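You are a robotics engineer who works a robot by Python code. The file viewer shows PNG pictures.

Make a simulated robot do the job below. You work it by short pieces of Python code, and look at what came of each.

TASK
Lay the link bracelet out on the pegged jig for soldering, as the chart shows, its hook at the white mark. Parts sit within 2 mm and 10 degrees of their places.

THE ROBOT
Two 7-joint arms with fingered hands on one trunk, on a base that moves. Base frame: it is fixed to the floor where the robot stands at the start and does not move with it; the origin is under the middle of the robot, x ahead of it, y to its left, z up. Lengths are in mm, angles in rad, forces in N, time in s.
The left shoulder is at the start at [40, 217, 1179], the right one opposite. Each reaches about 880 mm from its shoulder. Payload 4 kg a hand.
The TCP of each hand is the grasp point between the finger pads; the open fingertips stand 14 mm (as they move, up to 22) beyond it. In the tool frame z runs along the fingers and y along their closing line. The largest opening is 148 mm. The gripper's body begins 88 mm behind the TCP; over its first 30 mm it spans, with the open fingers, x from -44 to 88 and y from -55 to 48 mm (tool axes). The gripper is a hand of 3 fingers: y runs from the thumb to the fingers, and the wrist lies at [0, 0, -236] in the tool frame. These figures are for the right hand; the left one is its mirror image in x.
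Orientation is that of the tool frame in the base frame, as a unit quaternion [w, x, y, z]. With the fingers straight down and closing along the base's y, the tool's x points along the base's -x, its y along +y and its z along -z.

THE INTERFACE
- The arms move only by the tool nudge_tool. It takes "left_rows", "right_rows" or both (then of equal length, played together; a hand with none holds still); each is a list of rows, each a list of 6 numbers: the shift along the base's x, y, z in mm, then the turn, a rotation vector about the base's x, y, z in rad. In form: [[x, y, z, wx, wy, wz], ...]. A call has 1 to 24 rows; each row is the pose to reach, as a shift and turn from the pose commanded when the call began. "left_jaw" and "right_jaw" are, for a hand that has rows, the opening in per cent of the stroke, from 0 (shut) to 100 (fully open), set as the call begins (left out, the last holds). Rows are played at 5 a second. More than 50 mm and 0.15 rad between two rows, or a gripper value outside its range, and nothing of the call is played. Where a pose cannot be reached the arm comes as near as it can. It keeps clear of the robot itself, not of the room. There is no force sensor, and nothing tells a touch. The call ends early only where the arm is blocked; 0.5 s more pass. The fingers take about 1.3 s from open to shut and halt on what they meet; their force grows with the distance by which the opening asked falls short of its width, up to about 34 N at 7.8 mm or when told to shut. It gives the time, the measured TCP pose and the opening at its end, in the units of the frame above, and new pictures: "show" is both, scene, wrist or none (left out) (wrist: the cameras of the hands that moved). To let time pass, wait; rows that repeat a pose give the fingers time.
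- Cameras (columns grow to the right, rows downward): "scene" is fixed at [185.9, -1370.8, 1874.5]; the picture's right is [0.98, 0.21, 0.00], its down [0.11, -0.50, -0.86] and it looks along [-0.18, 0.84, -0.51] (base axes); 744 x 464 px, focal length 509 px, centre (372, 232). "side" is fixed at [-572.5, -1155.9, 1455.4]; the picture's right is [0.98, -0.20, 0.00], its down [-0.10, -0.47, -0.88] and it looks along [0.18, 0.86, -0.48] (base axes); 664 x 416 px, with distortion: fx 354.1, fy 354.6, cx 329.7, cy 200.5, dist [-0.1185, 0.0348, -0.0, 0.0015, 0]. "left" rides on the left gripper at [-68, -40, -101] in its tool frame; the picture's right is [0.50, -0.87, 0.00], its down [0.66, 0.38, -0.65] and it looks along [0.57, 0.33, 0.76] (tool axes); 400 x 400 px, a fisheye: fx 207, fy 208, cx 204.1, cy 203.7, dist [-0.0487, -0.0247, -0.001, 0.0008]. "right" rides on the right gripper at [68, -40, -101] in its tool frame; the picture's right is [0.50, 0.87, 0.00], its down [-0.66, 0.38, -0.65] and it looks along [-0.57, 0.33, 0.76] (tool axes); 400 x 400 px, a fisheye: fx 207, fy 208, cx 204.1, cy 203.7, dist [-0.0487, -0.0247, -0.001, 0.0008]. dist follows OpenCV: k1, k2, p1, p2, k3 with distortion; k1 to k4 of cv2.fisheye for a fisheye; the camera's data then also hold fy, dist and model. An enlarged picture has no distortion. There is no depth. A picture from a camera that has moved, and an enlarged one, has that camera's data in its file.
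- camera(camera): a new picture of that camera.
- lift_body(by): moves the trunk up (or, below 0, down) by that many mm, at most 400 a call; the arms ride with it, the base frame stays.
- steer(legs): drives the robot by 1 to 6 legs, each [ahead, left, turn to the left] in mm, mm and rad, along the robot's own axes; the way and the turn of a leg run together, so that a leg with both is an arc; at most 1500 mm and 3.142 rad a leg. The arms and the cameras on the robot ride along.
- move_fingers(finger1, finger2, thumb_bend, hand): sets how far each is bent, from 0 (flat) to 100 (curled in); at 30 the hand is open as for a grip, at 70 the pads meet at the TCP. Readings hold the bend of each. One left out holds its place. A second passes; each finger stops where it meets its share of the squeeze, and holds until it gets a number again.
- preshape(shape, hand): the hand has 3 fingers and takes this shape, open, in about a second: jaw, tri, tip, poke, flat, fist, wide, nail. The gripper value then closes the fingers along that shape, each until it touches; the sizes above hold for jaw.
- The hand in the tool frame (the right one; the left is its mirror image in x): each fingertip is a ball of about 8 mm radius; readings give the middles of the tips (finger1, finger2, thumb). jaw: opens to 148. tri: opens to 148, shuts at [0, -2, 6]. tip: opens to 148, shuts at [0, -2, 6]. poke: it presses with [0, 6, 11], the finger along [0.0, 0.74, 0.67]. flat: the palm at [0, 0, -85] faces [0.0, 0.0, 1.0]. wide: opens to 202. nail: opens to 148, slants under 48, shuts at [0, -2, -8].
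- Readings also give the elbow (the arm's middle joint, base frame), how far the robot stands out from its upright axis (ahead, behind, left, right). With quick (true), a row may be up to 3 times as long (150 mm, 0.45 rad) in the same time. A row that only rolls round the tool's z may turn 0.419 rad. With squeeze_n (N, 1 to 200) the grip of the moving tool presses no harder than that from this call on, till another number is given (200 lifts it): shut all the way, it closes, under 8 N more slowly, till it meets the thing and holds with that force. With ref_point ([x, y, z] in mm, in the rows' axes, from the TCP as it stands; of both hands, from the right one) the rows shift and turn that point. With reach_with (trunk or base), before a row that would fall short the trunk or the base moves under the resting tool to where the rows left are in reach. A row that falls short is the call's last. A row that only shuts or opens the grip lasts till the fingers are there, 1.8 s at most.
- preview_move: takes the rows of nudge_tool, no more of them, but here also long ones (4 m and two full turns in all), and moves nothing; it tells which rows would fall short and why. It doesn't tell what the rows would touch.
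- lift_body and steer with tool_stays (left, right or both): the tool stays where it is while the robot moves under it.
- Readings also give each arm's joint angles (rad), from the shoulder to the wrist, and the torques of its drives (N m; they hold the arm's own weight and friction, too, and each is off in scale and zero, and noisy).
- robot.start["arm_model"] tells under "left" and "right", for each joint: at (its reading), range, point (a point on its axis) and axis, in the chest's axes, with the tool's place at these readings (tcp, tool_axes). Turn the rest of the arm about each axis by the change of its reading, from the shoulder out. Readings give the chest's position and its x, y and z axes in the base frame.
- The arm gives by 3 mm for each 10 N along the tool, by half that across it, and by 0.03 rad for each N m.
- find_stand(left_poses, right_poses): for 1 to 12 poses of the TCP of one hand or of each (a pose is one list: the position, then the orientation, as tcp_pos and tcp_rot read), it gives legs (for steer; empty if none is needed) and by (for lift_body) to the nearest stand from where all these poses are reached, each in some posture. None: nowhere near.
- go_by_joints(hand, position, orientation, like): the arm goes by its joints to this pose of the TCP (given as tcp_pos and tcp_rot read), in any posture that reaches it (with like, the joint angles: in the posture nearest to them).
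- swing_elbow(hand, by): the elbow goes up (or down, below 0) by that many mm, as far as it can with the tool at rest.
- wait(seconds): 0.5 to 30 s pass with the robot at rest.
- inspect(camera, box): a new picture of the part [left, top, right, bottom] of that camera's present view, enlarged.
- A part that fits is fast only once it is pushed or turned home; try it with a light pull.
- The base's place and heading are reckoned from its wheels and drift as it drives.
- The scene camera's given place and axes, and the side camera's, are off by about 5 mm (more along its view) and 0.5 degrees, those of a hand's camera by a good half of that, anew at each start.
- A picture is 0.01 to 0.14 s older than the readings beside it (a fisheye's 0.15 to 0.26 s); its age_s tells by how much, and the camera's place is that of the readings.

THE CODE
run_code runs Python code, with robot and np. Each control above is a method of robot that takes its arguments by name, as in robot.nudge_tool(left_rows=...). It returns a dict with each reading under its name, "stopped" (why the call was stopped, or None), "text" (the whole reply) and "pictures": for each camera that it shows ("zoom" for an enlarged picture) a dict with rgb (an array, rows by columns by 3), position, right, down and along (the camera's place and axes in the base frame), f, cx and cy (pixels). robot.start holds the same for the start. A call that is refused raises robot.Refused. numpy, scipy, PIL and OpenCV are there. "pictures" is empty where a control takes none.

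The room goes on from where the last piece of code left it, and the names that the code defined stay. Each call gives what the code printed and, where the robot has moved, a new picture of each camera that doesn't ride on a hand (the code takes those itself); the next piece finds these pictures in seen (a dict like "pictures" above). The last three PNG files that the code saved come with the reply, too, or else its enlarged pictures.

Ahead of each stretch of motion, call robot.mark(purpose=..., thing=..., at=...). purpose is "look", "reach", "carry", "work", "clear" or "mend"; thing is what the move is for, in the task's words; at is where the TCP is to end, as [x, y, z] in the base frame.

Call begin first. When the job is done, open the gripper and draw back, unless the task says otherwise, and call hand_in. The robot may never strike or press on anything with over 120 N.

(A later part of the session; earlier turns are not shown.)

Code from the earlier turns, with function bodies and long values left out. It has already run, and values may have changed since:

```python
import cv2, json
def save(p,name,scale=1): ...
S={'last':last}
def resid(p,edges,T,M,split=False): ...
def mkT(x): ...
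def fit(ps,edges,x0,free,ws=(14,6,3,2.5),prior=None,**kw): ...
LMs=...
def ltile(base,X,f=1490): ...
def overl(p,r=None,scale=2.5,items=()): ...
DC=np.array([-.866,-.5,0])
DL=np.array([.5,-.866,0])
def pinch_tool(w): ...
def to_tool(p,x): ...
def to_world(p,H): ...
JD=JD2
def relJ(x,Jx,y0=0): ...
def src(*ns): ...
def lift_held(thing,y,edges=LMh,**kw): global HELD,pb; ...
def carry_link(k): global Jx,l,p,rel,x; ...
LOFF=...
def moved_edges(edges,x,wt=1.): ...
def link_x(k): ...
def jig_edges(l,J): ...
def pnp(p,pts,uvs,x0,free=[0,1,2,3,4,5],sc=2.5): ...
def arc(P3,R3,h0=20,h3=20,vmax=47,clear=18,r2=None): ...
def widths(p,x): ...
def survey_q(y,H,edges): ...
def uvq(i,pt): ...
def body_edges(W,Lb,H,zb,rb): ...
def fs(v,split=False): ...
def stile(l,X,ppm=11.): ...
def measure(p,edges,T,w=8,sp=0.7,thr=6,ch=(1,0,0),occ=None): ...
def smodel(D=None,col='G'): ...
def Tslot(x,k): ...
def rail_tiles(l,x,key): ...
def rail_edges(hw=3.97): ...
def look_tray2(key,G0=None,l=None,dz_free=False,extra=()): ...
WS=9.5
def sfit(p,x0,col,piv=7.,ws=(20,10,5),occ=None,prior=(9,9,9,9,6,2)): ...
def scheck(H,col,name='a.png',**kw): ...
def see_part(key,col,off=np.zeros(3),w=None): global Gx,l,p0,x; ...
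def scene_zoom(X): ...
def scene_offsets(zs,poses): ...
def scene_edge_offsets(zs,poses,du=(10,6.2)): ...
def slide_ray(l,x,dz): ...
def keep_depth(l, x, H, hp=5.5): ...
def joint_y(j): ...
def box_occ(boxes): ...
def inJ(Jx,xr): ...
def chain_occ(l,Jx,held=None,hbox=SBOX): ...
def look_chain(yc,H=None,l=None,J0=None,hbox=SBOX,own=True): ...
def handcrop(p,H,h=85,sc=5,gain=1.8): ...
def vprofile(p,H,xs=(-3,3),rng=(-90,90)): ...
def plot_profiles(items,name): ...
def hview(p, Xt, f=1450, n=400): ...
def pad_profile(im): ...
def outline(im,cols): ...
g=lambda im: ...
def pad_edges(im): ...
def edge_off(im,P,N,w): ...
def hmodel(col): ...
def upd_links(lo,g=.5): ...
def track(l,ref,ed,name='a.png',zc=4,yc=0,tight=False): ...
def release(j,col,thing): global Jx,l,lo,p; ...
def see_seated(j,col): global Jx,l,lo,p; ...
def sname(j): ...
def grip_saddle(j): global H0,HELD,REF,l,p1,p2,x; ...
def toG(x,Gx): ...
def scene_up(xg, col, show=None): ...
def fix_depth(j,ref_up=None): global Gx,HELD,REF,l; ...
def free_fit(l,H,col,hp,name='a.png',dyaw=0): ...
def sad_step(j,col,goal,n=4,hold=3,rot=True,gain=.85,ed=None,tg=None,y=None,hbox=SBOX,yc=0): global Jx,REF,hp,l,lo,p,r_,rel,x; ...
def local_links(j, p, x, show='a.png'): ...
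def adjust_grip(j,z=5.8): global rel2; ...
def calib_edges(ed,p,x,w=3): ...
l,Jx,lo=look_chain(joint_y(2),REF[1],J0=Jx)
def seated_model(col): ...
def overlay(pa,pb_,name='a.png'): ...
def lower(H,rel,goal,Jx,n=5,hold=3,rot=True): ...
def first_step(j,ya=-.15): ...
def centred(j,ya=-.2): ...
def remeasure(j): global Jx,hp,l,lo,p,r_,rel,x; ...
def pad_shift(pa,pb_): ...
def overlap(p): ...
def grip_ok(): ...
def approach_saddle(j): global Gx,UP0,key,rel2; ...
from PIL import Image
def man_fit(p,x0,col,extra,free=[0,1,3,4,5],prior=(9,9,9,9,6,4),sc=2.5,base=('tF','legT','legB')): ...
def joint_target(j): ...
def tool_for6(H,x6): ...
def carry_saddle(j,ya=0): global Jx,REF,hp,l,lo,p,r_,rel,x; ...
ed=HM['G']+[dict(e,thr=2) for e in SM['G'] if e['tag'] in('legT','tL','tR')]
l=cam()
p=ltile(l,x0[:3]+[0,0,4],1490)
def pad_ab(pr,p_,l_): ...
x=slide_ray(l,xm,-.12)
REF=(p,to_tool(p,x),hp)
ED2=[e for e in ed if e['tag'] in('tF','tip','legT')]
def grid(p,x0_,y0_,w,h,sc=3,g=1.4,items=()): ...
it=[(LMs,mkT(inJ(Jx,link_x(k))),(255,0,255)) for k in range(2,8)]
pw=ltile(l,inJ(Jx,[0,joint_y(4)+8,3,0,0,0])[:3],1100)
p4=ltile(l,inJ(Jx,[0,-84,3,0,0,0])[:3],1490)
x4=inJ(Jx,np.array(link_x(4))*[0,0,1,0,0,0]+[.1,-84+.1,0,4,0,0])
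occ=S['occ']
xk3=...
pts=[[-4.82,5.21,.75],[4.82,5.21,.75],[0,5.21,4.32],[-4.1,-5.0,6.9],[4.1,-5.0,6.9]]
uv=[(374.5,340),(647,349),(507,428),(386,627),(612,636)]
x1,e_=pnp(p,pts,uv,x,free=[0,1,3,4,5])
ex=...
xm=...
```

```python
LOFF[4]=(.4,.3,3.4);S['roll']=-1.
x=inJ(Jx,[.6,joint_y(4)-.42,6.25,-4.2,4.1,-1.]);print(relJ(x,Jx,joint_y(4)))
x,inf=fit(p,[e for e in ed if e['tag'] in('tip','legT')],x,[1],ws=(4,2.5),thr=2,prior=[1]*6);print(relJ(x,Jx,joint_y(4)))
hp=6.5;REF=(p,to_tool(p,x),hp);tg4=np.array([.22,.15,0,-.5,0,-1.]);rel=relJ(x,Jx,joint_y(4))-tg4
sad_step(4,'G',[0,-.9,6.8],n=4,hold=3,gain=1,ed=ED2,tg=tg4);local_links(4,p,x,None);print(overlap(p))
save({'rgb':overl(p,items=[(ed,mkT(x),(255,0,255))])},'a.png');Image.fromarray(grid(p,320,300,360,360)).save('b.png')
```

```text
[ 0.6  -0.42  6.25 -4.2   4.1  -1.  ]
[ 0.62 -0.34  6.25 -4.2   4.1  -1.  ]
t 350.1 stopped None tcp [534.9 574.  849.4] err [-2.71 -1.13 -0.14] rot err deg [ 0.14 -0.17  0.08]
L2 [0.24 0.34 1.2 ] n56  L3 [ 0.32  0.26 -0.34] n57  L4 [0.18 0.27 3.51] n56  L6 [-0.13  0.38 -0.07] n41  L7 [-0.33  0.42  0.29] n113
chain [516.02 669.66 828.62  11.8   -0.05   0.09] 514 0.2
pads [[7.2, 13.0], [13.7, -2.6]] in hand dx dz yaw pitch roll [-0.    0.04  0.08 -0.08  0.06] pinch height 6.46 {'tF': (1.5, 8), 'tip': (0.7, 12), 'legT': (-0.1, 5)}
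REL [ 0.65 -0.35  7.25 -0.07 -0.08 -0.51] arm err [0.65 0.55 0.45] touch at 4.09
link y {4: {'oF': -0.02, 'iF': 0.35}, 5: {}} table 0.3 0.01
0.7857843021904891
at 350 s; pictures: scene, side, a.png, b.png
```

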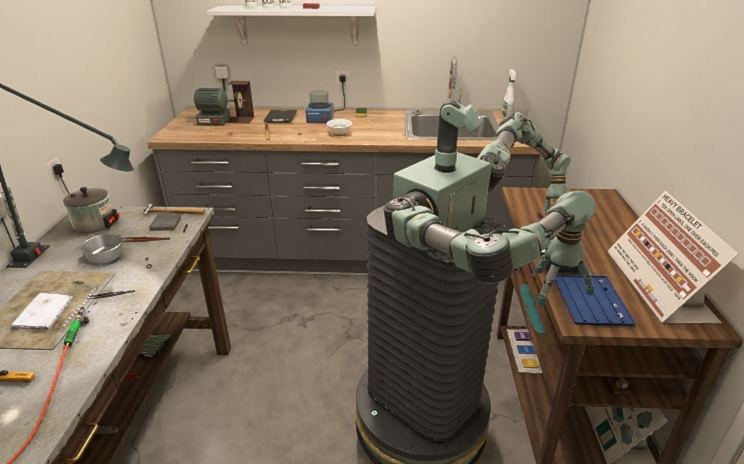

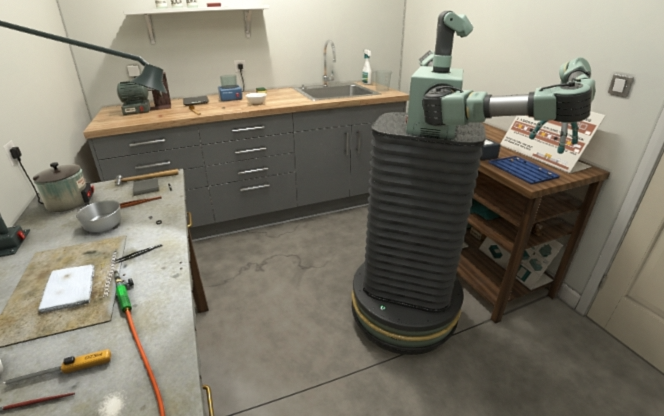

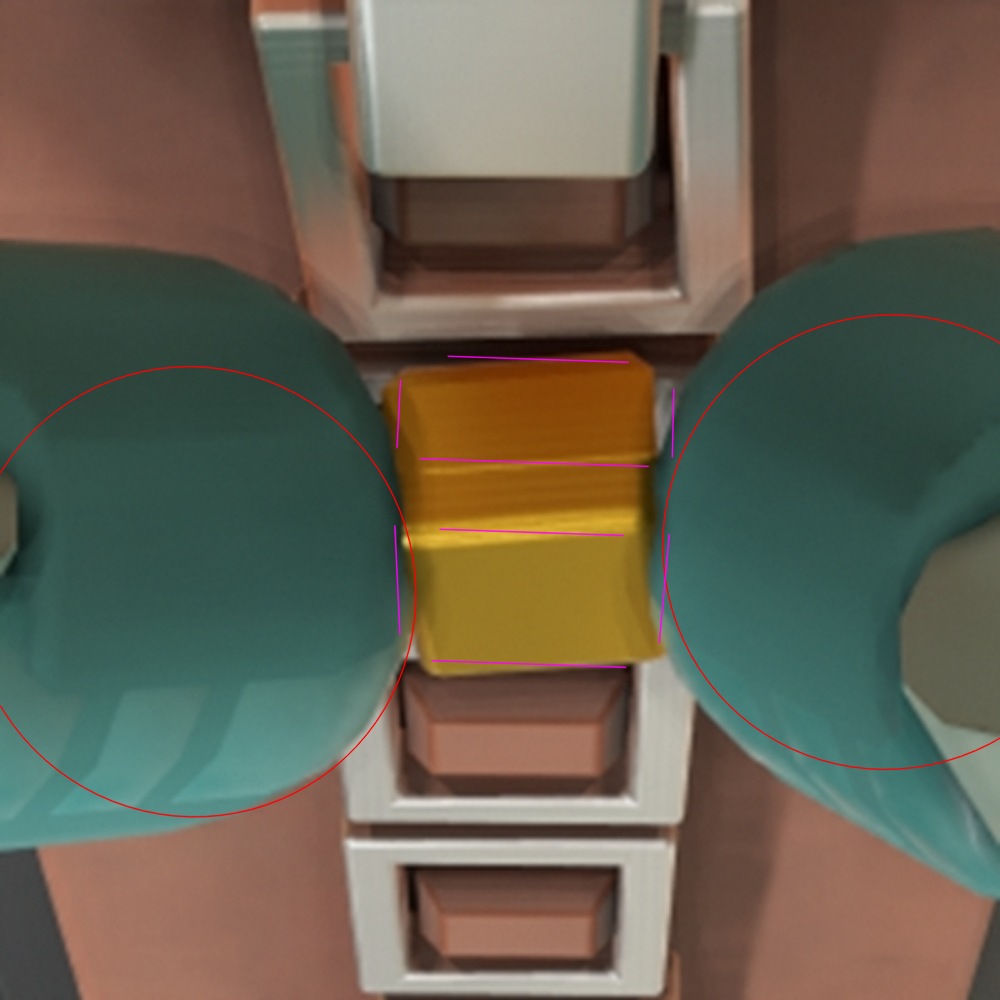

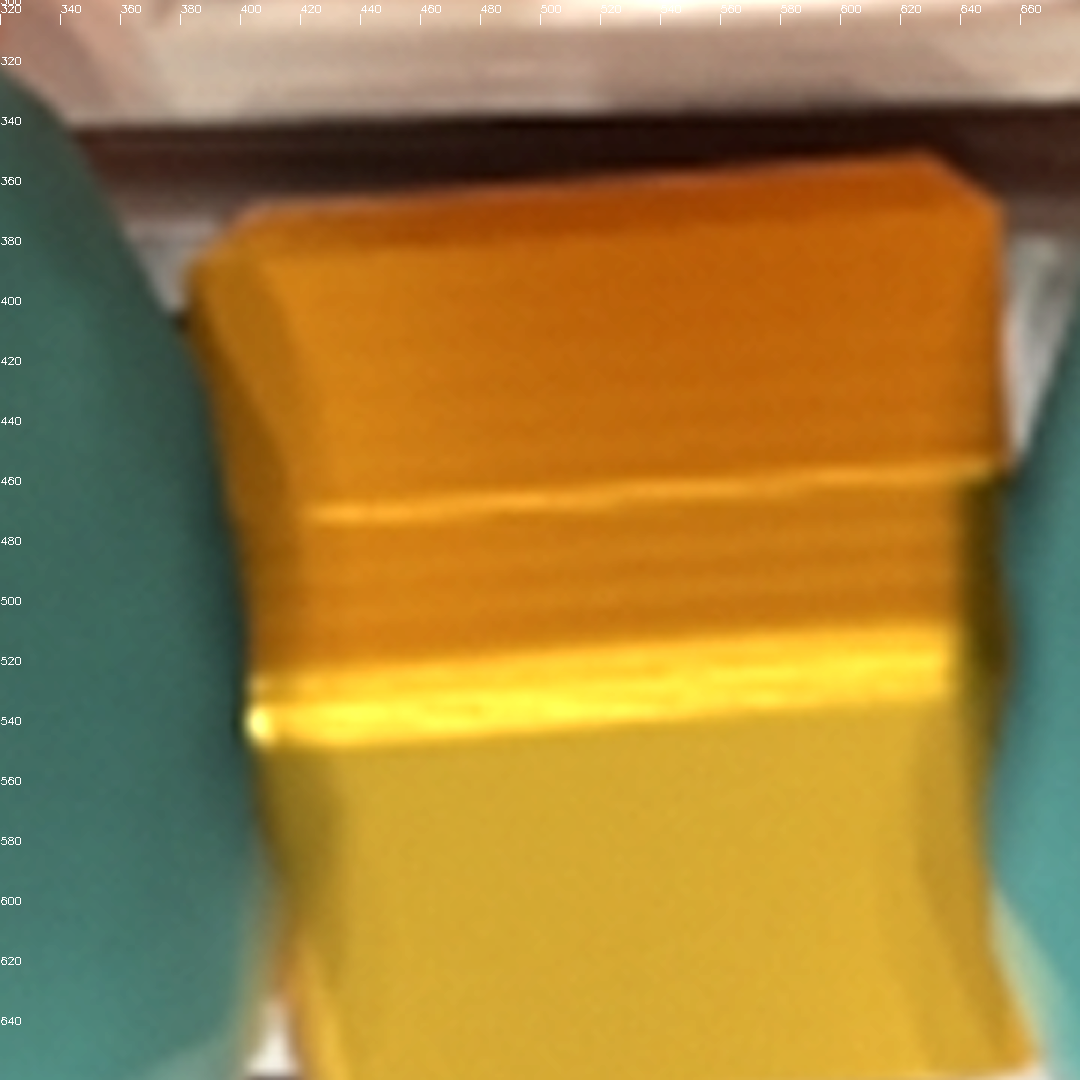

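```python
pts=[[-4.82,5.21,.75],[4.82,5.21,.75],[4.82,5.21,4.32],[-4.3,-5.0,6.9],[4.3,-5.0,6.9]]
uv=[(383,388),(653,369),(657,455),(430,673),(658,657)]
x1,e_=pnp(p,pts,uv,x,free=[0,1,3,4,5]);print(relJ(x1,Jx,joint_y(4)),e_)
ex=[('legVL',(383,392)),('legVR',(653.3,375)),('legVR',(654,400)),('legVR',(655.5,430)),('legVR',(656.5,450)),('tF',(460,674)),('tF',(630,661)),('tL',(419,640)),('tL',(421,655))]
for d in(-.6,-.3,0,.3,.6):
    xq=man_fit(p,slide_ray(l,x1,d),'G',ex,prior=(9,9,9,9,9,9),base=('legT','legB','tF'));print(d,relJ(xq,Jx,joint_y(4)))
    Hn=to_tool(p,xq);ps,ab=pad_ab(REF[0],p,l);H_=REF[1];print('   slip',Hn[0].T@(pinch_tool(WS)+DL*(ab[0]-1.1)+DC*(ab[1]-.05)-Hn[1])-H_[0].T@(pinch_tool(WS)+DL*-1.1+DC*-.05-H_[1]))
    if d==0: xm=xq
save({'rgb':overl(p,items=[(ed,mkT(xm),(255,0,255))]+[(LMs,mkT(inJ(Jx,link_x(k))),(0,255,255)) for k in(4,5,6)])},'a.png')
print(S['last']['left_fingertips'],S['last']['left_bend'])
```

```text
[ 0.55 -0.31  7.25  4.32  0.63  2.44] 0.6733415588968512
manual residuals [-0.63  0.12 -0.04  0.03  0.08  0.09  0.26 -0.59  0.19] med 0.2985679976579001
-0.6 [ 0.75 -1.65  6.65  6.09 -1.47  1.96]
   slip [0.02 1.4  0.57]
manual residuals [-0.26  0.03 -0.09  0.03  0.11  0.11  0.34 -0.65  0.21] med 0.2335229572355304
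-0.3 [ 0.77 -1.1   6.95  6.37 -1.16  1.75]
   slip [-0.01  0.9   0.24]
manual residuals [ 0.04 -0.11 -0.17  0.01  0.14  0.14  0.48 -0.64  0.3 ] med 0.21917714524372806
0 [ 0.8  -0.54  7.25  6.69 -0.87  1.46]
   slip [-0.04  0.4  -0.08]
manual residuals [ 0.37 -0.23 -0.25 -0.01  0.15  0.18  0.58 -0.59  0.43] med 0.21230509059964572
0.3 [ 0.83  0.01  7.56  7.03 -0.56  1.23]
   slip [-0.1  -0.11 -0.39]
manual residuals [ 0.74 -0.31 -0.3  -0.02  0.17  0.22  0.65 -0.6   0.5 ] med 0.28502570141793815
0.6 [ 0.85  0.57  7.86  7.33 -0.26  1.03]
   slip [-0.15 -0.61 -0.69]
[[-10.2, 7.0, 6.2], [51.9, 29.8, 5.9], [0.4, -15.6, 6.6]] [67.0, 42.0, 66.0]
at 350 s; pictures: a.png
```

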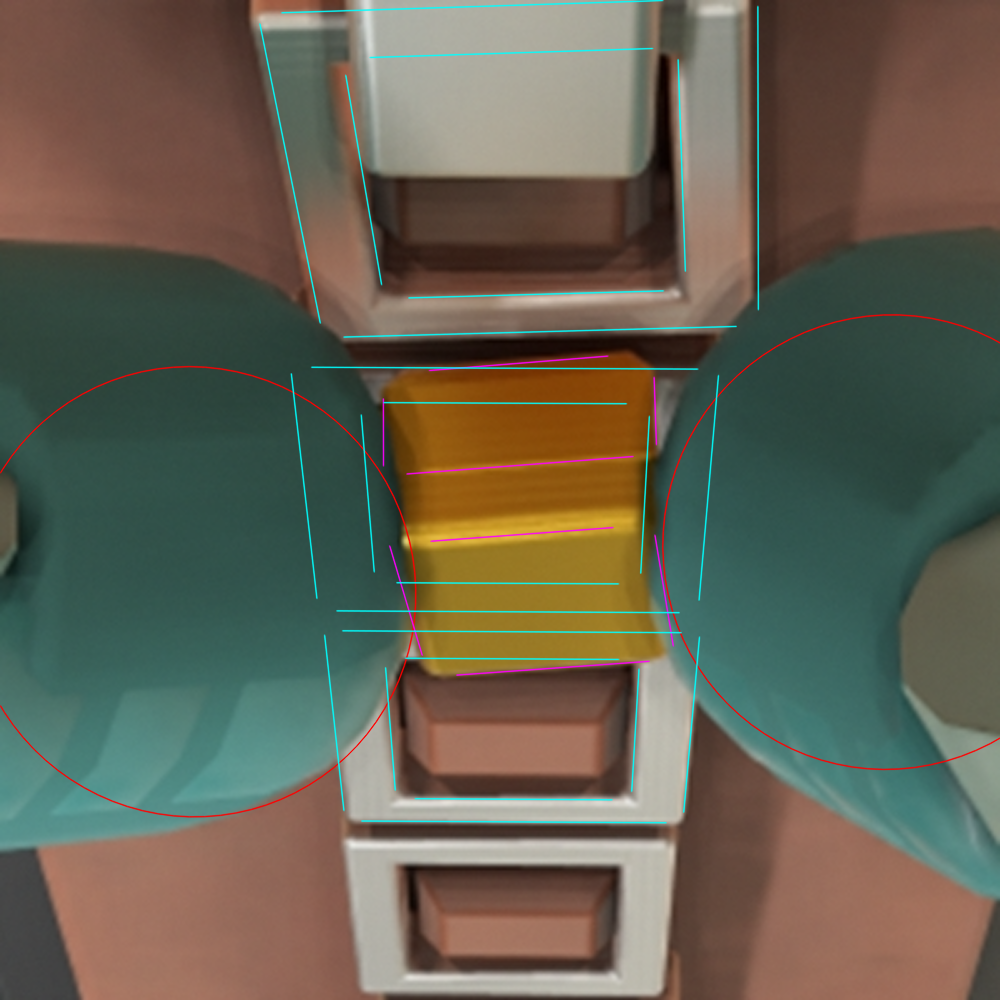

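```python
def pinchJ(y): return (l['tcp']+l['Rt']@pinch_tool(WS)-Jx[:3])@mkT(Jx)[0]-[0,y,0]
print('pinch',pinchJ(joint_y(4)))
x=inJ(Jx,[.7,joint_y(4)-.35,7.35,5.7,-.3,1.8]);x,inf=fit(p,[e for e in ed if e['tag'] in('tip','legT')],x,[1],ws=(4,2.5),thr=2,prior=[1]*6);print(relJ(x,Jx,joint_y(4)))
hp=6.3;REF=(p,to_tool(p,x),hp);tg4=np.array([.15,.08,0,1.,0,0]);rel=relJ(x,Jx,joint_y(4))-tg4
sad_step(4,'G',[0,-.7,9.2],n=3,hold=3,gain=1,ed=ED2,tg=tg4,rot=False);local_links(4,p,x,None);print(overlap(p));print('pinch',pinchJ(joint_y(4)))
save({'rgb':overl(p,items=[(ed,mkT(x),(255,0,255))])},'a.png');Image.fromarray(grid(p,320,300,360,360)).save('b.png')
```

```text
pinch [-0.22  1.67 13.33]
[ 0.75 -0.1   7.35  5.7  -0.3   1.8 ]
t 351.3 stopped None tcp [535.8 573.6 851.6] err [-1.33 -0.9   0.21] rot err deg [ 0.03 -0.17 -0.09]
L2 [0.24 0.36 1.24] n56  L3 [ 0.3   0.17 -0.33] n57  L4 [0.13 0.17 3.54] n84  L6 [ 0.05  0.32 -1.09] n34  L7 [-0.26  0.33  0.23] n110
chain [515.08 669.23 825.92  11.85   0.13   0.02] 545 0.22
pads [[3.3, -0.5], [-0.6, 0.1]] in hand dx dz yaw pitch roll [ 0.    0.12 -0.01 -0.07 -0.01] pinch height 6.18 {'tF': (1.0, 10), 'tip': (0.4, 12), 'legT': (0.2, 11)}
REL [-0.03 -0.37  8.77  4.69 -0.4   1.8 ] arm err [-0.03  0.33 -0.43] touch at 4.37
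link y {4: {'oF': 0.03, 'iF': 0.39}, 5: {'oN': -0.16}} table 0.3 0.01
0.7842427955588853
pinch [-0.97  1.47 14.63]
at 351 s; pictures: scene, side, a.png, b.png
```

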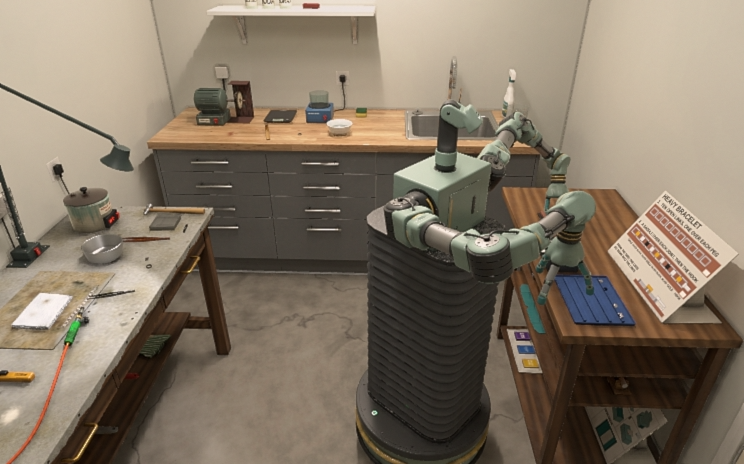

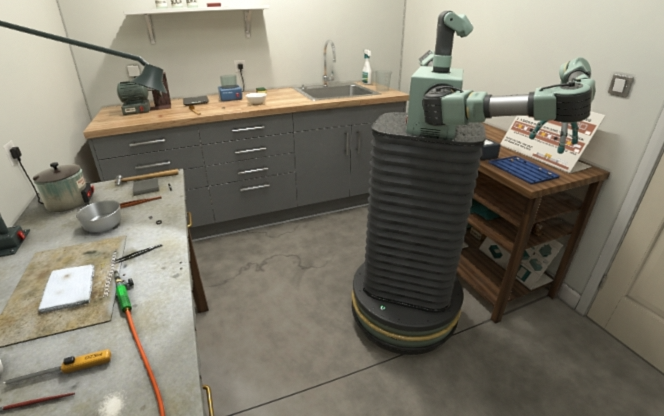

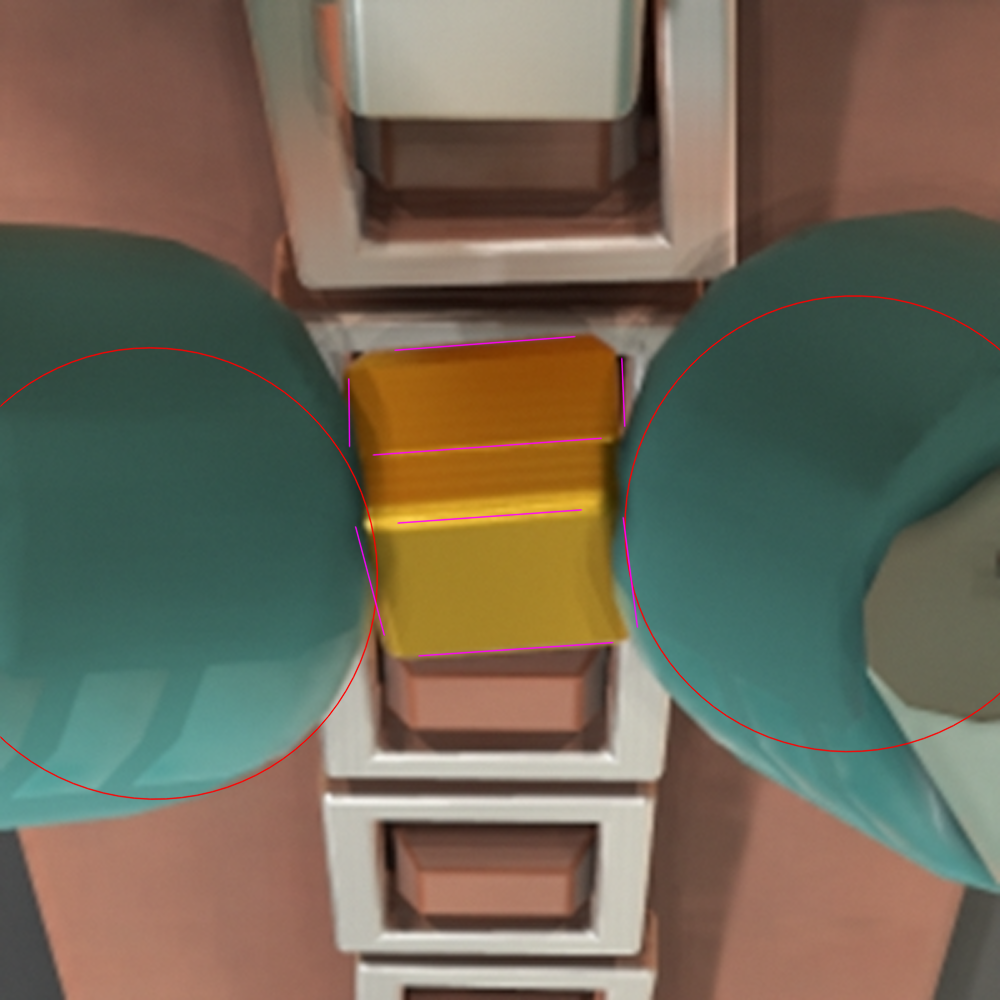

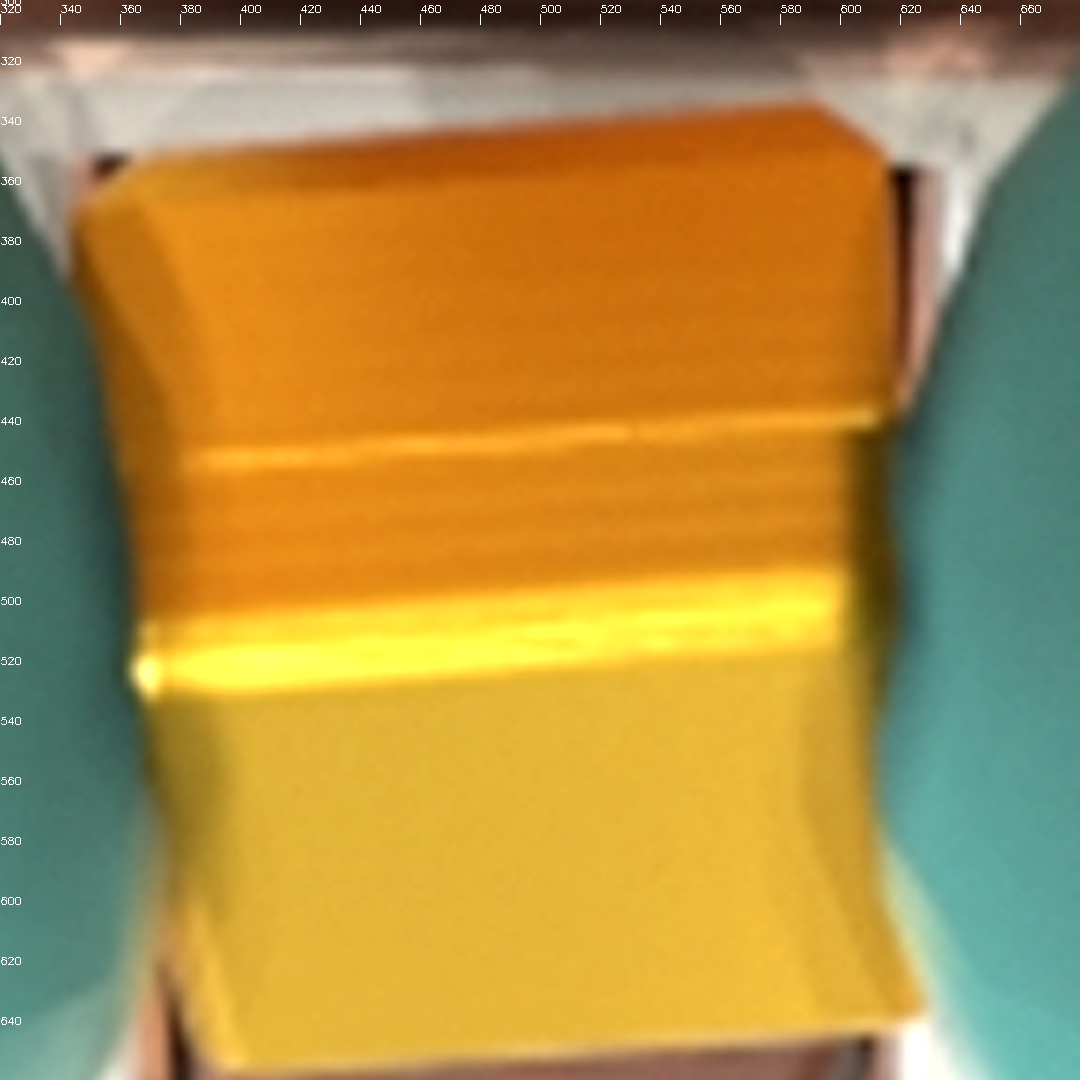

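```python
LOFF[4]=(.15,.22,3.5)
def corner_fit(p,x0,d=0):
    # outline fit with all edges, depth kept
    e2=[e for e in ed if e['tag'] in('tip','legT','tF','legVR','legVL')]
    return fit(p,e2,slide_ray(l,x0,d),[0,1,3,4,5],ws=(3.5,2.5),thr=3,prior=[.3,.3,1,1.5,2,1.5])
x,inf=corner_fit(p,x);print(relJ(x,Jx,joint_y(4)),inf['n'],inf['med'])
REF=(p,to_tool(p,x),hp);tg4=np.array([.1,.08,0,.7,0,.5]);rel=relJ(x,Jx,joint_y(4))-tg4
sad_step(4,'G',[0,-.55,8.1],n=4,hold=3,gain=1,ed=ED2,tg=tg4);local_links(4,p,x,None);print(overlap(p));print('pinch',pinchJ(joint_y(4)))
save({'rgb':overl(p,items=[(ed,mkT(x),(255,0,255))])},'a.png')
```

```text
[ 0.14 -0.35  8.77  5.68 -0.71  1.77] 38 0.3991246961878076
t 352.8 stopped None tcp [533.9 573.8 850.6] err [-2.77 -0.4  -0.08] rot err deg [0.23 0.07 0.07]
L2 [0.44 0.24 1.47] n67  L3 [ 0.27  0.26 -0.39] n61  L4 [0.16 0.24 3.44] n72  L6 [-0.02  0.24 -0.09] n38  L7 [-0.3   0.39  0.07] n130
chain [515.63 669.54 827.92  11.88   0.08  -0.14] 582 0.22
pads [[2.9, -0.9], [-1.4, -0.8]] in hand dx dz yaw pitch roll [ 0.    0.08 -0.   -0.01 -0.  ] pinch height 6.09 {'tF': (0.4, 10), 'tip': (0.3, 12), 'legT': (0.2, 11)}
REL [-0.2  -0.99  8.28  0.16  0.16  0.34] arm err [-0.2  -0.44  0.18] touch at 4.46
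link y {4: {'oF': -0.04, 'iF': 0.28}, 5: {'oN': -0.31}} table 0.22 0.01
0.8170773160095242
pinch [-1.23  0.83 14.12]
at 353 s; pictures: scene, side, a.png
```

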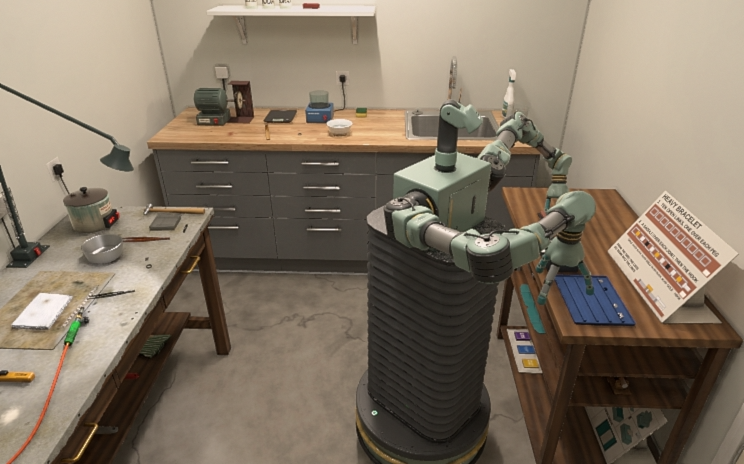

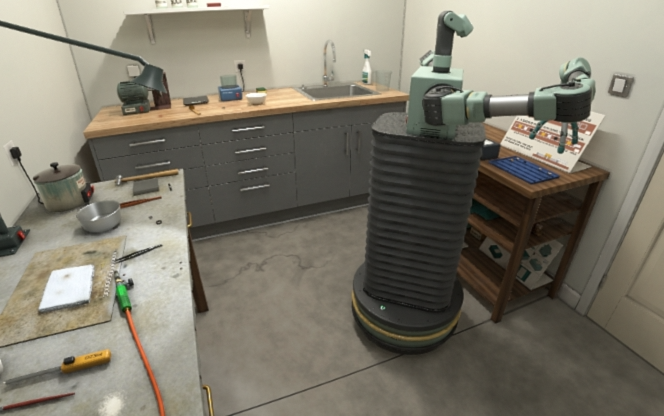

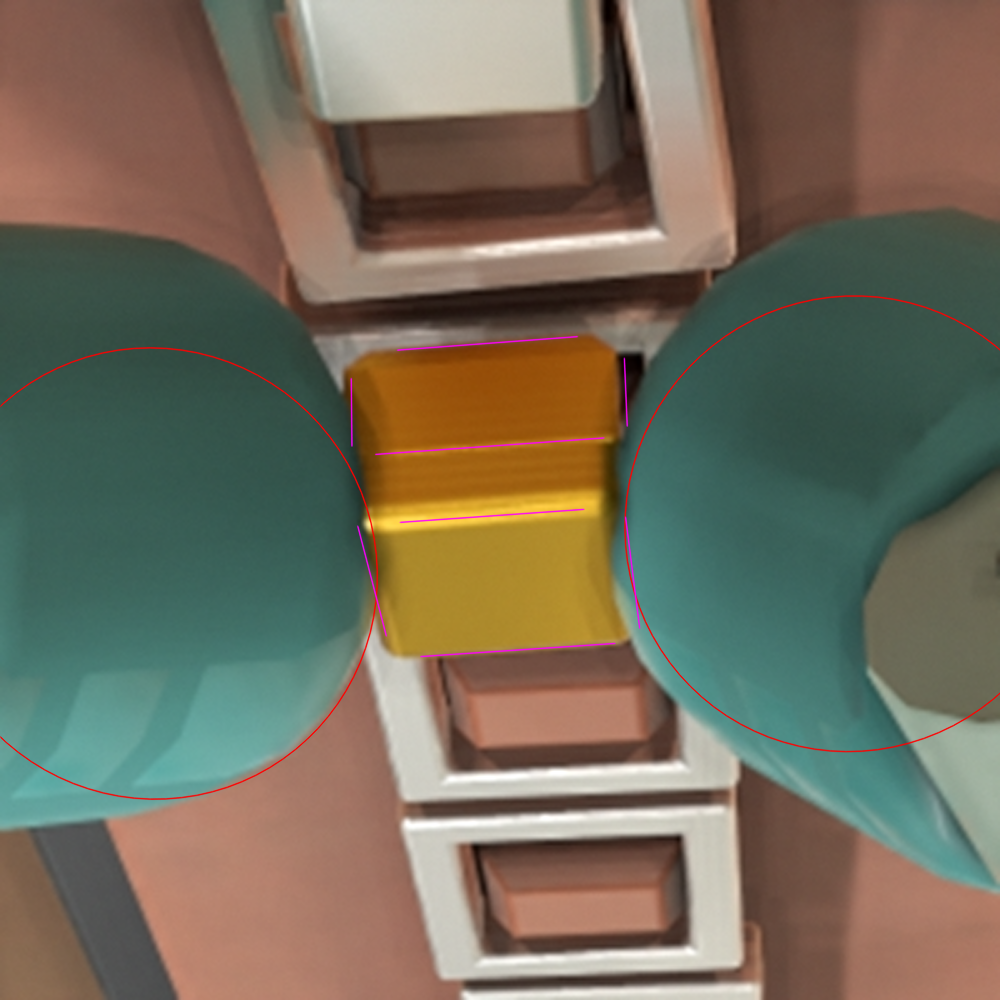

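```python
x=slide_ray(l,x,-.2);x=man_fit(p,x,'G',[('legVL',(345.3,375)),('legVR',(615.5,362)),('legVR',(617,390)),('legVR',(618.5,420))],free=[0,1],prior=(9,9,9,9,9,9),base=('legT','legB','tF'));print(relJ(x,Jx,joint_y(4)))
hp=6.3;REF=(p,to_tool(p,x),hp);tg4=np.array([.1,.02,0,.7,0,.5]);rel=relJ(x,Jx,joint_y(4))-tg4
def sad_step2(j,goal,tg,n=3,hold=3,rot=False,gain=1):
    # as sad_step, but trusts the stored pose in the hand unless the picture shows a change
    global l,Jx,lo,p,x,rel
    y=joint_y(j) if isinstance(j,int) else j;g=np.array(goal,float);g[:2]=rel[:2]+(g[:2]-rel[:2])*gain
    lower(REF[1],rel,g,Jx,n=n,hold=hold,rot=rot);l,Jx,lo=look_chain(y,REF[1],J0=Jx);x=to_world(l,REF[1]);p=ltile(l,x[:3]+[0,0,4],1490)
    rel=relJ(x,Jx,y)-tg;print('REL',rel,'arm err',rel[:3]-g,'pads',np.round(pad_shift(REF[0],p),1).tolist(),'overlap',overlap(p),'pinch',pinchJ(y))
    save({'rgb':overl(p,items=[(ed,mkT(x),(255,0,255))])},'a.png')
sad_step2(4,[0,-.55,8.0],tg4);local_links(4,p,x,None)
```

```text
manual residuals [ 0.56 -0.24 -0.1   0.01] med 0.23043162062733252
[-0.4  -1.32  8.09  0.86  0.16  0.84]
t 354.1 stopped None tcp [534.8 574.2 850.8] err [-2.19 -0.88  0.21] rot err deg [0.23 0.07 0.07]
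L2 [0.44 0.22 1.55] n67  L3 [ 0.3   0.25 -0.48] n61  L4 [0.15 0.25 3.45] n77  L6 [ 0.03  0.22 -0.01] n39  L7 [-0.29  0.35  0.07] n133
chain [515.41 670.47 828.12  11.97  -0.11  -0.11] 585 0.22
REL [-0.13 -0.04  8.5   0.17  0.19  0.34] arm err [-0.13  0.51  0.5 ] pads [[2.6, -0.8], [-1.3, -0.7]] overlap 0.8263325760425784 pinch [-0.87  2.12 14.53]
link y {4: {'oF': -0.08, 'iF': 0.26}, 5: {'oN': -0.33}} table 0.22 0.01
at 354 s; pictures: scene, side, a.png
```

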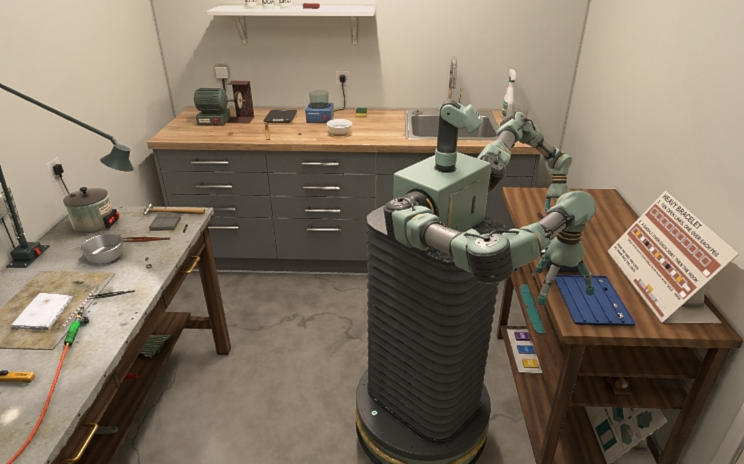

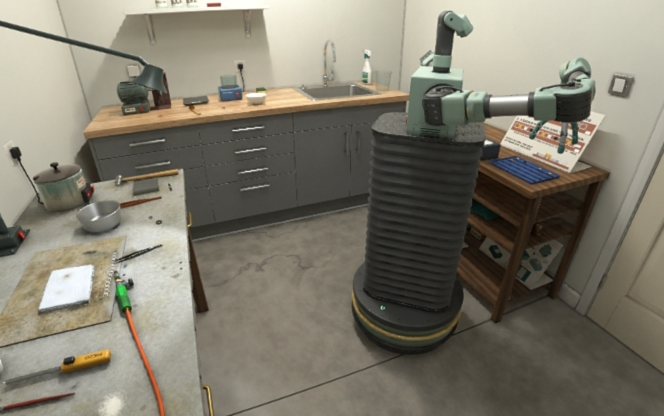

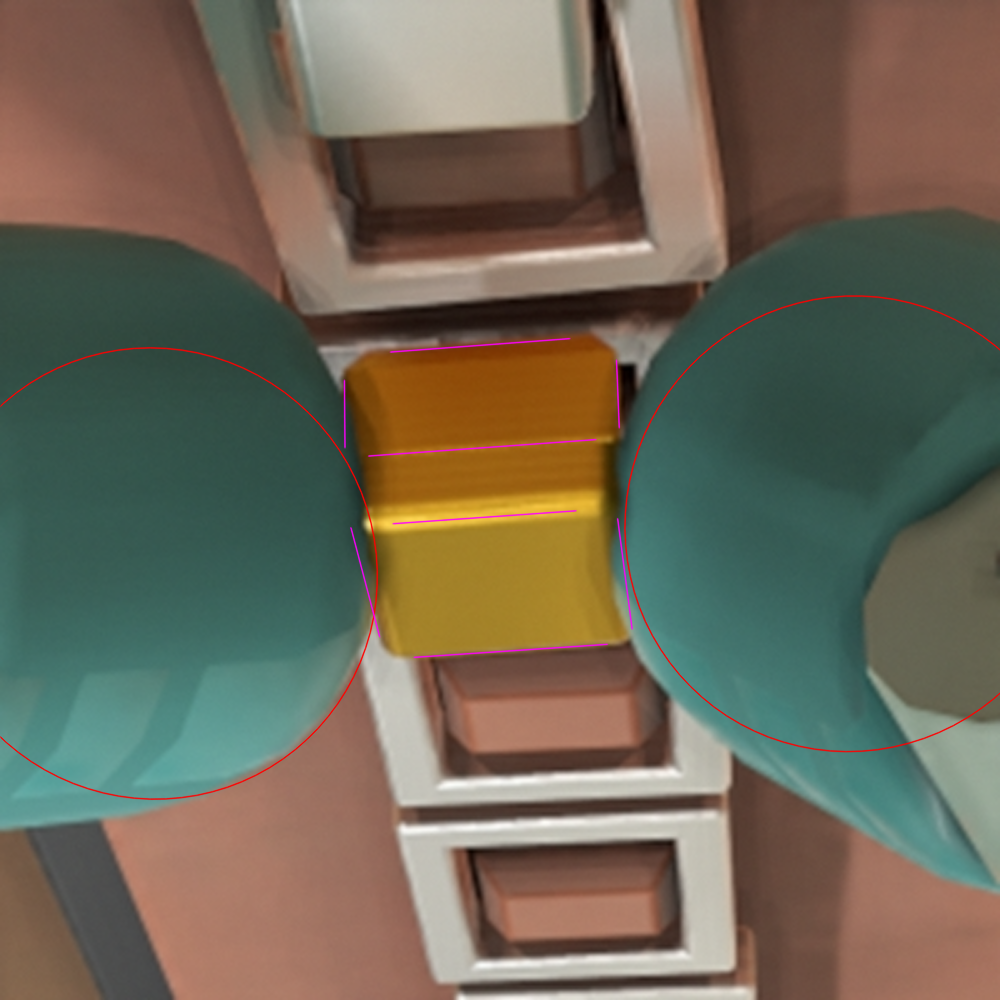

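```python
sad_step2(4,[0,-.42,7.8],tg4);local_links(4,p,x,None)
```

```text
t 355.4 stopped None tcp [535.6 573.5 851.5] err [-1.6  -1.23  1.6 ] rot err deg [0.23 0.07 0.07]
L2 [0.38 0.22 1.44] n64  L3 [ 0.25  0.23 -0.63] n62  L4 [0.26 0.22 1.71] n70  L6 [ 0.    0.43 -0.07] n38  L7 [-0.31  0.32  0.03] n134
chain [516.12 669.54 828.16  11.81   0.07  -0.01] 577 0.31
REL [ 0.16 -1.22  7.72  0.2   0.12  0.26] arm err [ 0.16 -0.8  -0.08] pads [[2.6, -0.8], [-1.5, -0.8]] overlap 0.8088948635955342 pinch [-0.59  0.94 13.75]
link y {4: {'oF': -0.07, 'iF': 0.26}, 5: {'oN': -0.36}} table 0.22 0.01
at 355 s; pictures: scene, side, a.png
```

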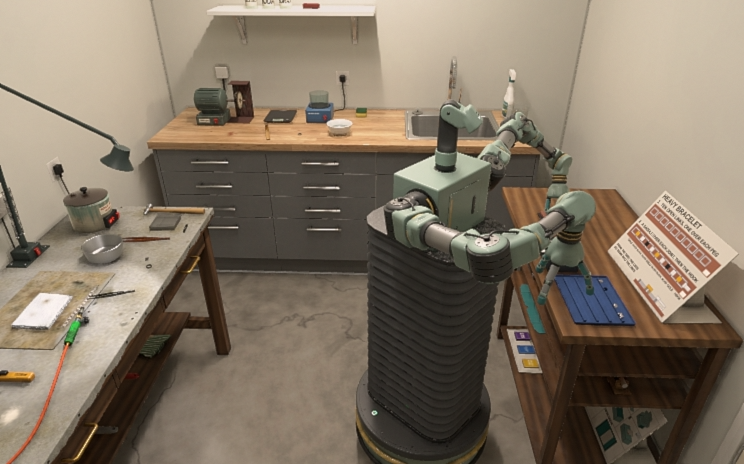

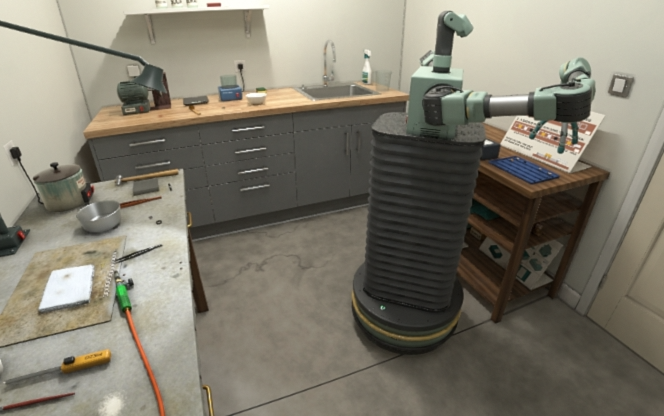

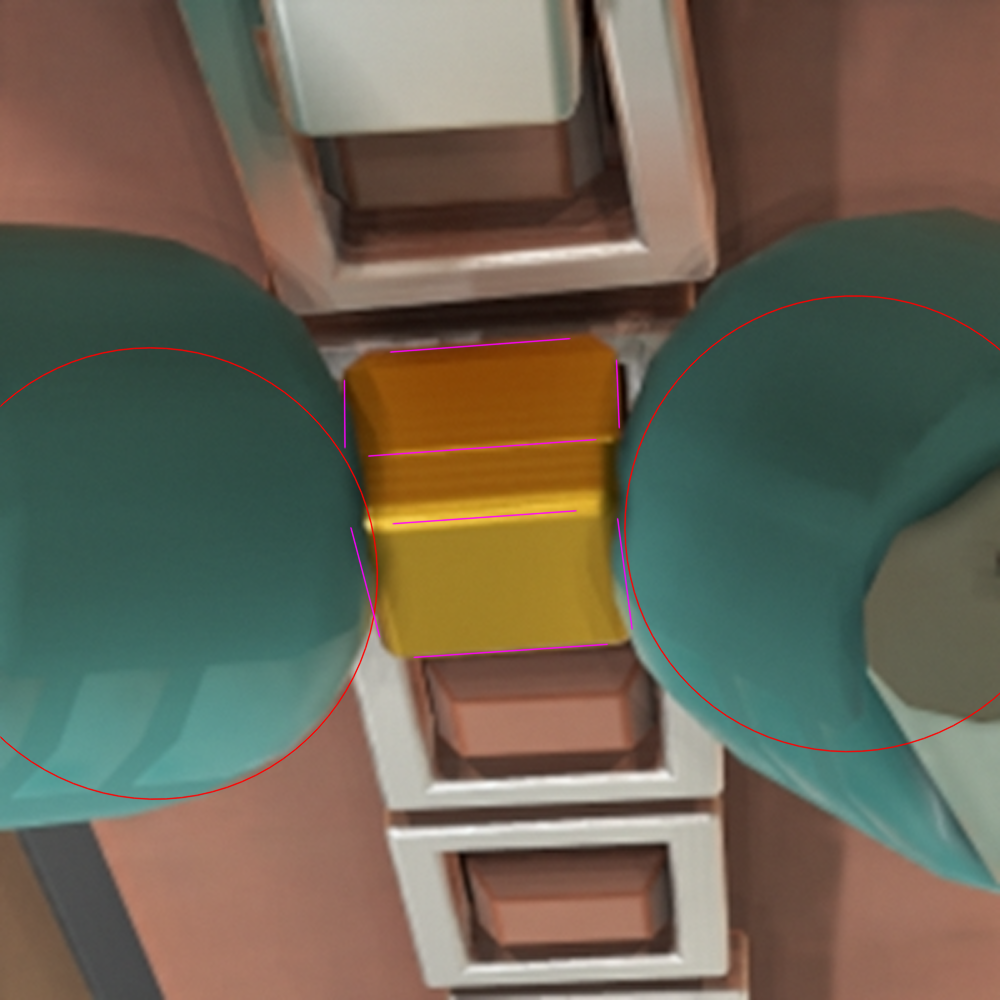

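```python
import io,contextlib
def quiet(f,*a,**k):
    with contextlib.redirect_stdout(io.StringIO()): return f(*a,**k)
for i in range(4):
    l_,J_,lo_=quiet(look_chain,joint_y(4),REF[1],J0=Jx);print(relJ(to_world(l_,REF[1]),J_,joint_y(4))-tg4,J_)
```

```text
[ 0.14 -1.27  7.68  0.2   0.12  0.26] [516.13 669.59 828.21  11.81   0.07  -0.01]
[ 0.14 -1.27  7.68  0.2   0.12  0.25] [516.13 669.59 828.21  11.81   0.07  -0.01]
[ 0.14 -1.27  7.68  0.2   0.12  0.26] [516.13 669.59 828.21  11.81   0.07  -0.01]
[ 0.14 -1.27  7.68  0.2   0.12  0.26] [516.13 669.59 828.21  11.81   0.07  -0.01]
at 355 s; pictures: 2292_zoom.png, 2293_zoom.png, 2294_zoom.png
```

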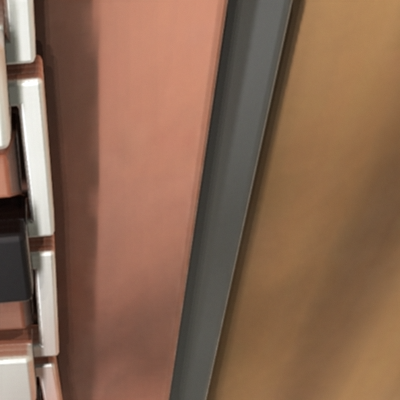

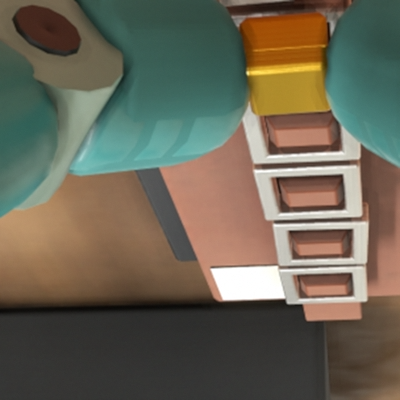

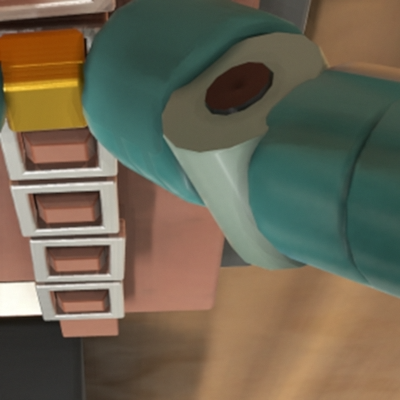

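```python
rel[:3]=[.14,-1.27,7.68]
sad_step2(4,[0.05,-.62,7.75],tg4);local_links(4,p,x,None)
```

```text
t 356.7 stopped None tcp [535.6 573.6 851.5] err [-1.38 -1.75  1.53] rot err deg [0.23 0.07 0.07]
L2 [0.38 0.22 1.5 ] n65  L3 [ 0.27  0.22 -0.52] n61  L4 [0.11 0.27 3.29] n70  L6 [-0.01  0.22 -0.06] n38  L7 [-0.32  0.37 -0.03] n134
chain [516.13 669.6  828.14  11.82   0.07  -0.05] 578 0.31
REL [ 0.17 -1.17  7.72  0.2   0.13  0.29] arm err [ 0.12 -0.55 -0.03] pads [[2.2, -0.7], [-1.6, -0.8]] overlap 0.8153163649515895 pinch [-0.57  1.   13.75]
link y {4: {'oF': -0.07, 'iF': 0.26}, 5: {'oN': -0.44}} table 0.22 0.01
at 357 s; pictures: scene, side, a.png
```

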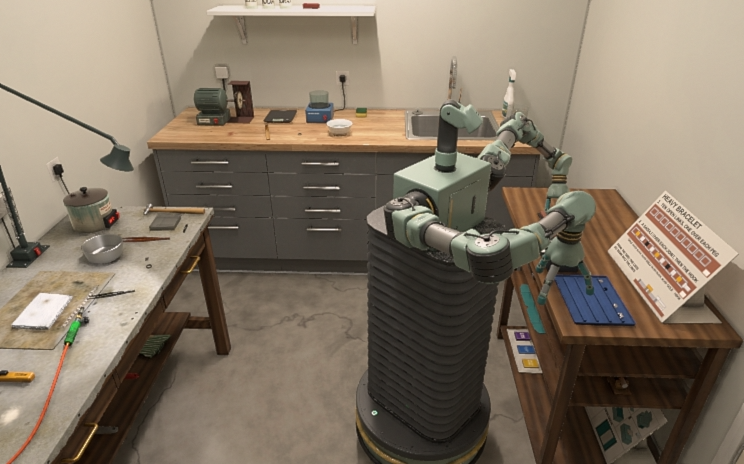

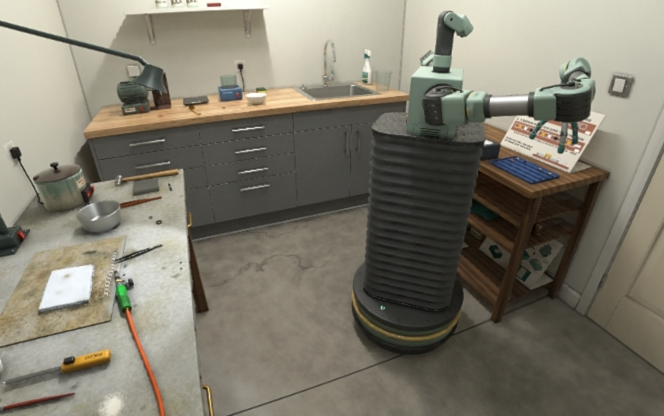

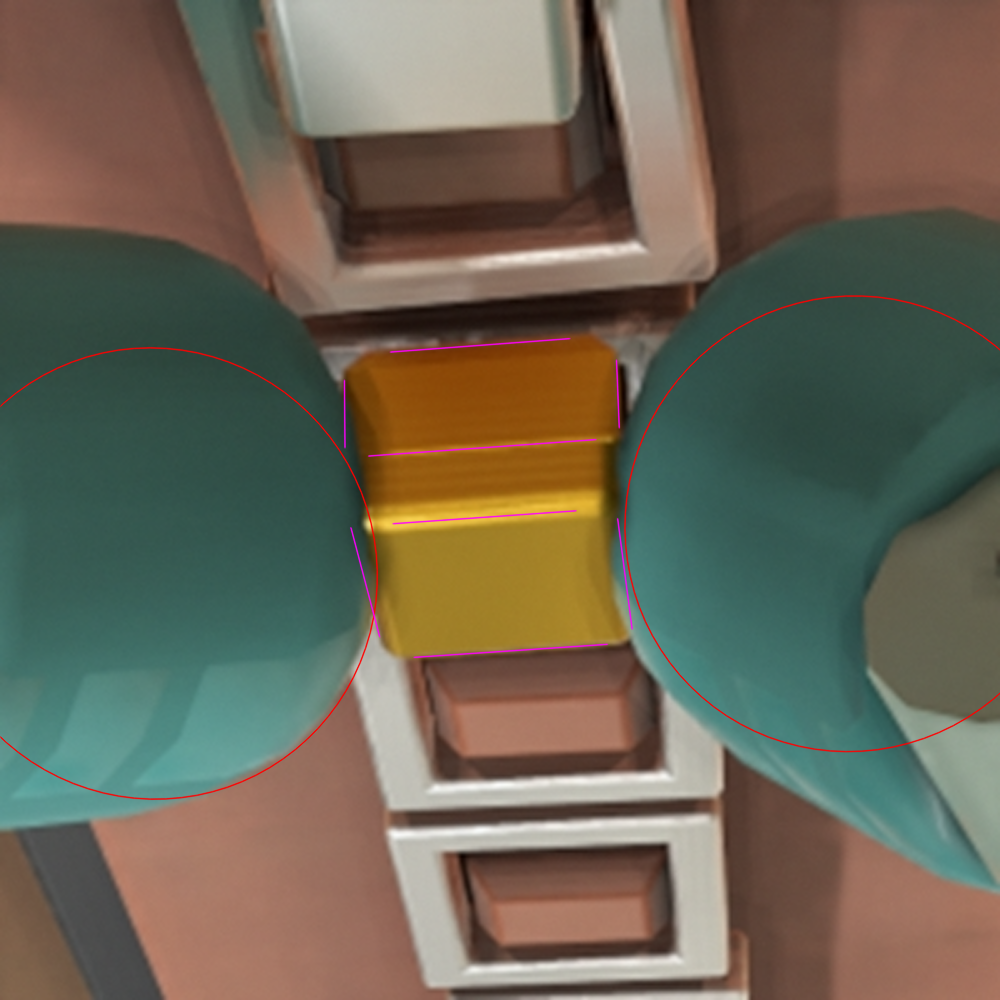

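```python
rel[:3]=[.16,-1.21,7.7]
sad_step2(4,[-0.05,-.45,7.45],tg4);local_links(4,p,x,None)
```

```text
t 358.0 stopped None tcp [534.7 575.8 849.5] err [-1.92 -0.25 -0.22] rot err deg [0.23 0.07 0.07]
L2 [0.46 0.16 1.39] n67  L3 [ 0.27  0.17 -0.4 ] n61  L4 [0.12 0.35 3.31] n47  L6 [-0.06  0.36 -0.02] n45  L7 [-0.29  0.22  0.06] n134
chain [514.25 669.19 827.12  11.87   0.05  -0.12] 568 0.2
REL [-0.42  0.14  7.2   0.16  0.2   0.32] arm err [-0.37  0.59 -0.25] pads [[2.0, -0.5], [-1.2, -0.5]] overlap 0.8017799626280153 pinch [-1.16  2.3  13.24]
link y {4: {'oF': -0.14, 'iF': 0.25}, 5: {}} table 0.22 0.01
at 358 s; pictures: scene, side, a.png
```

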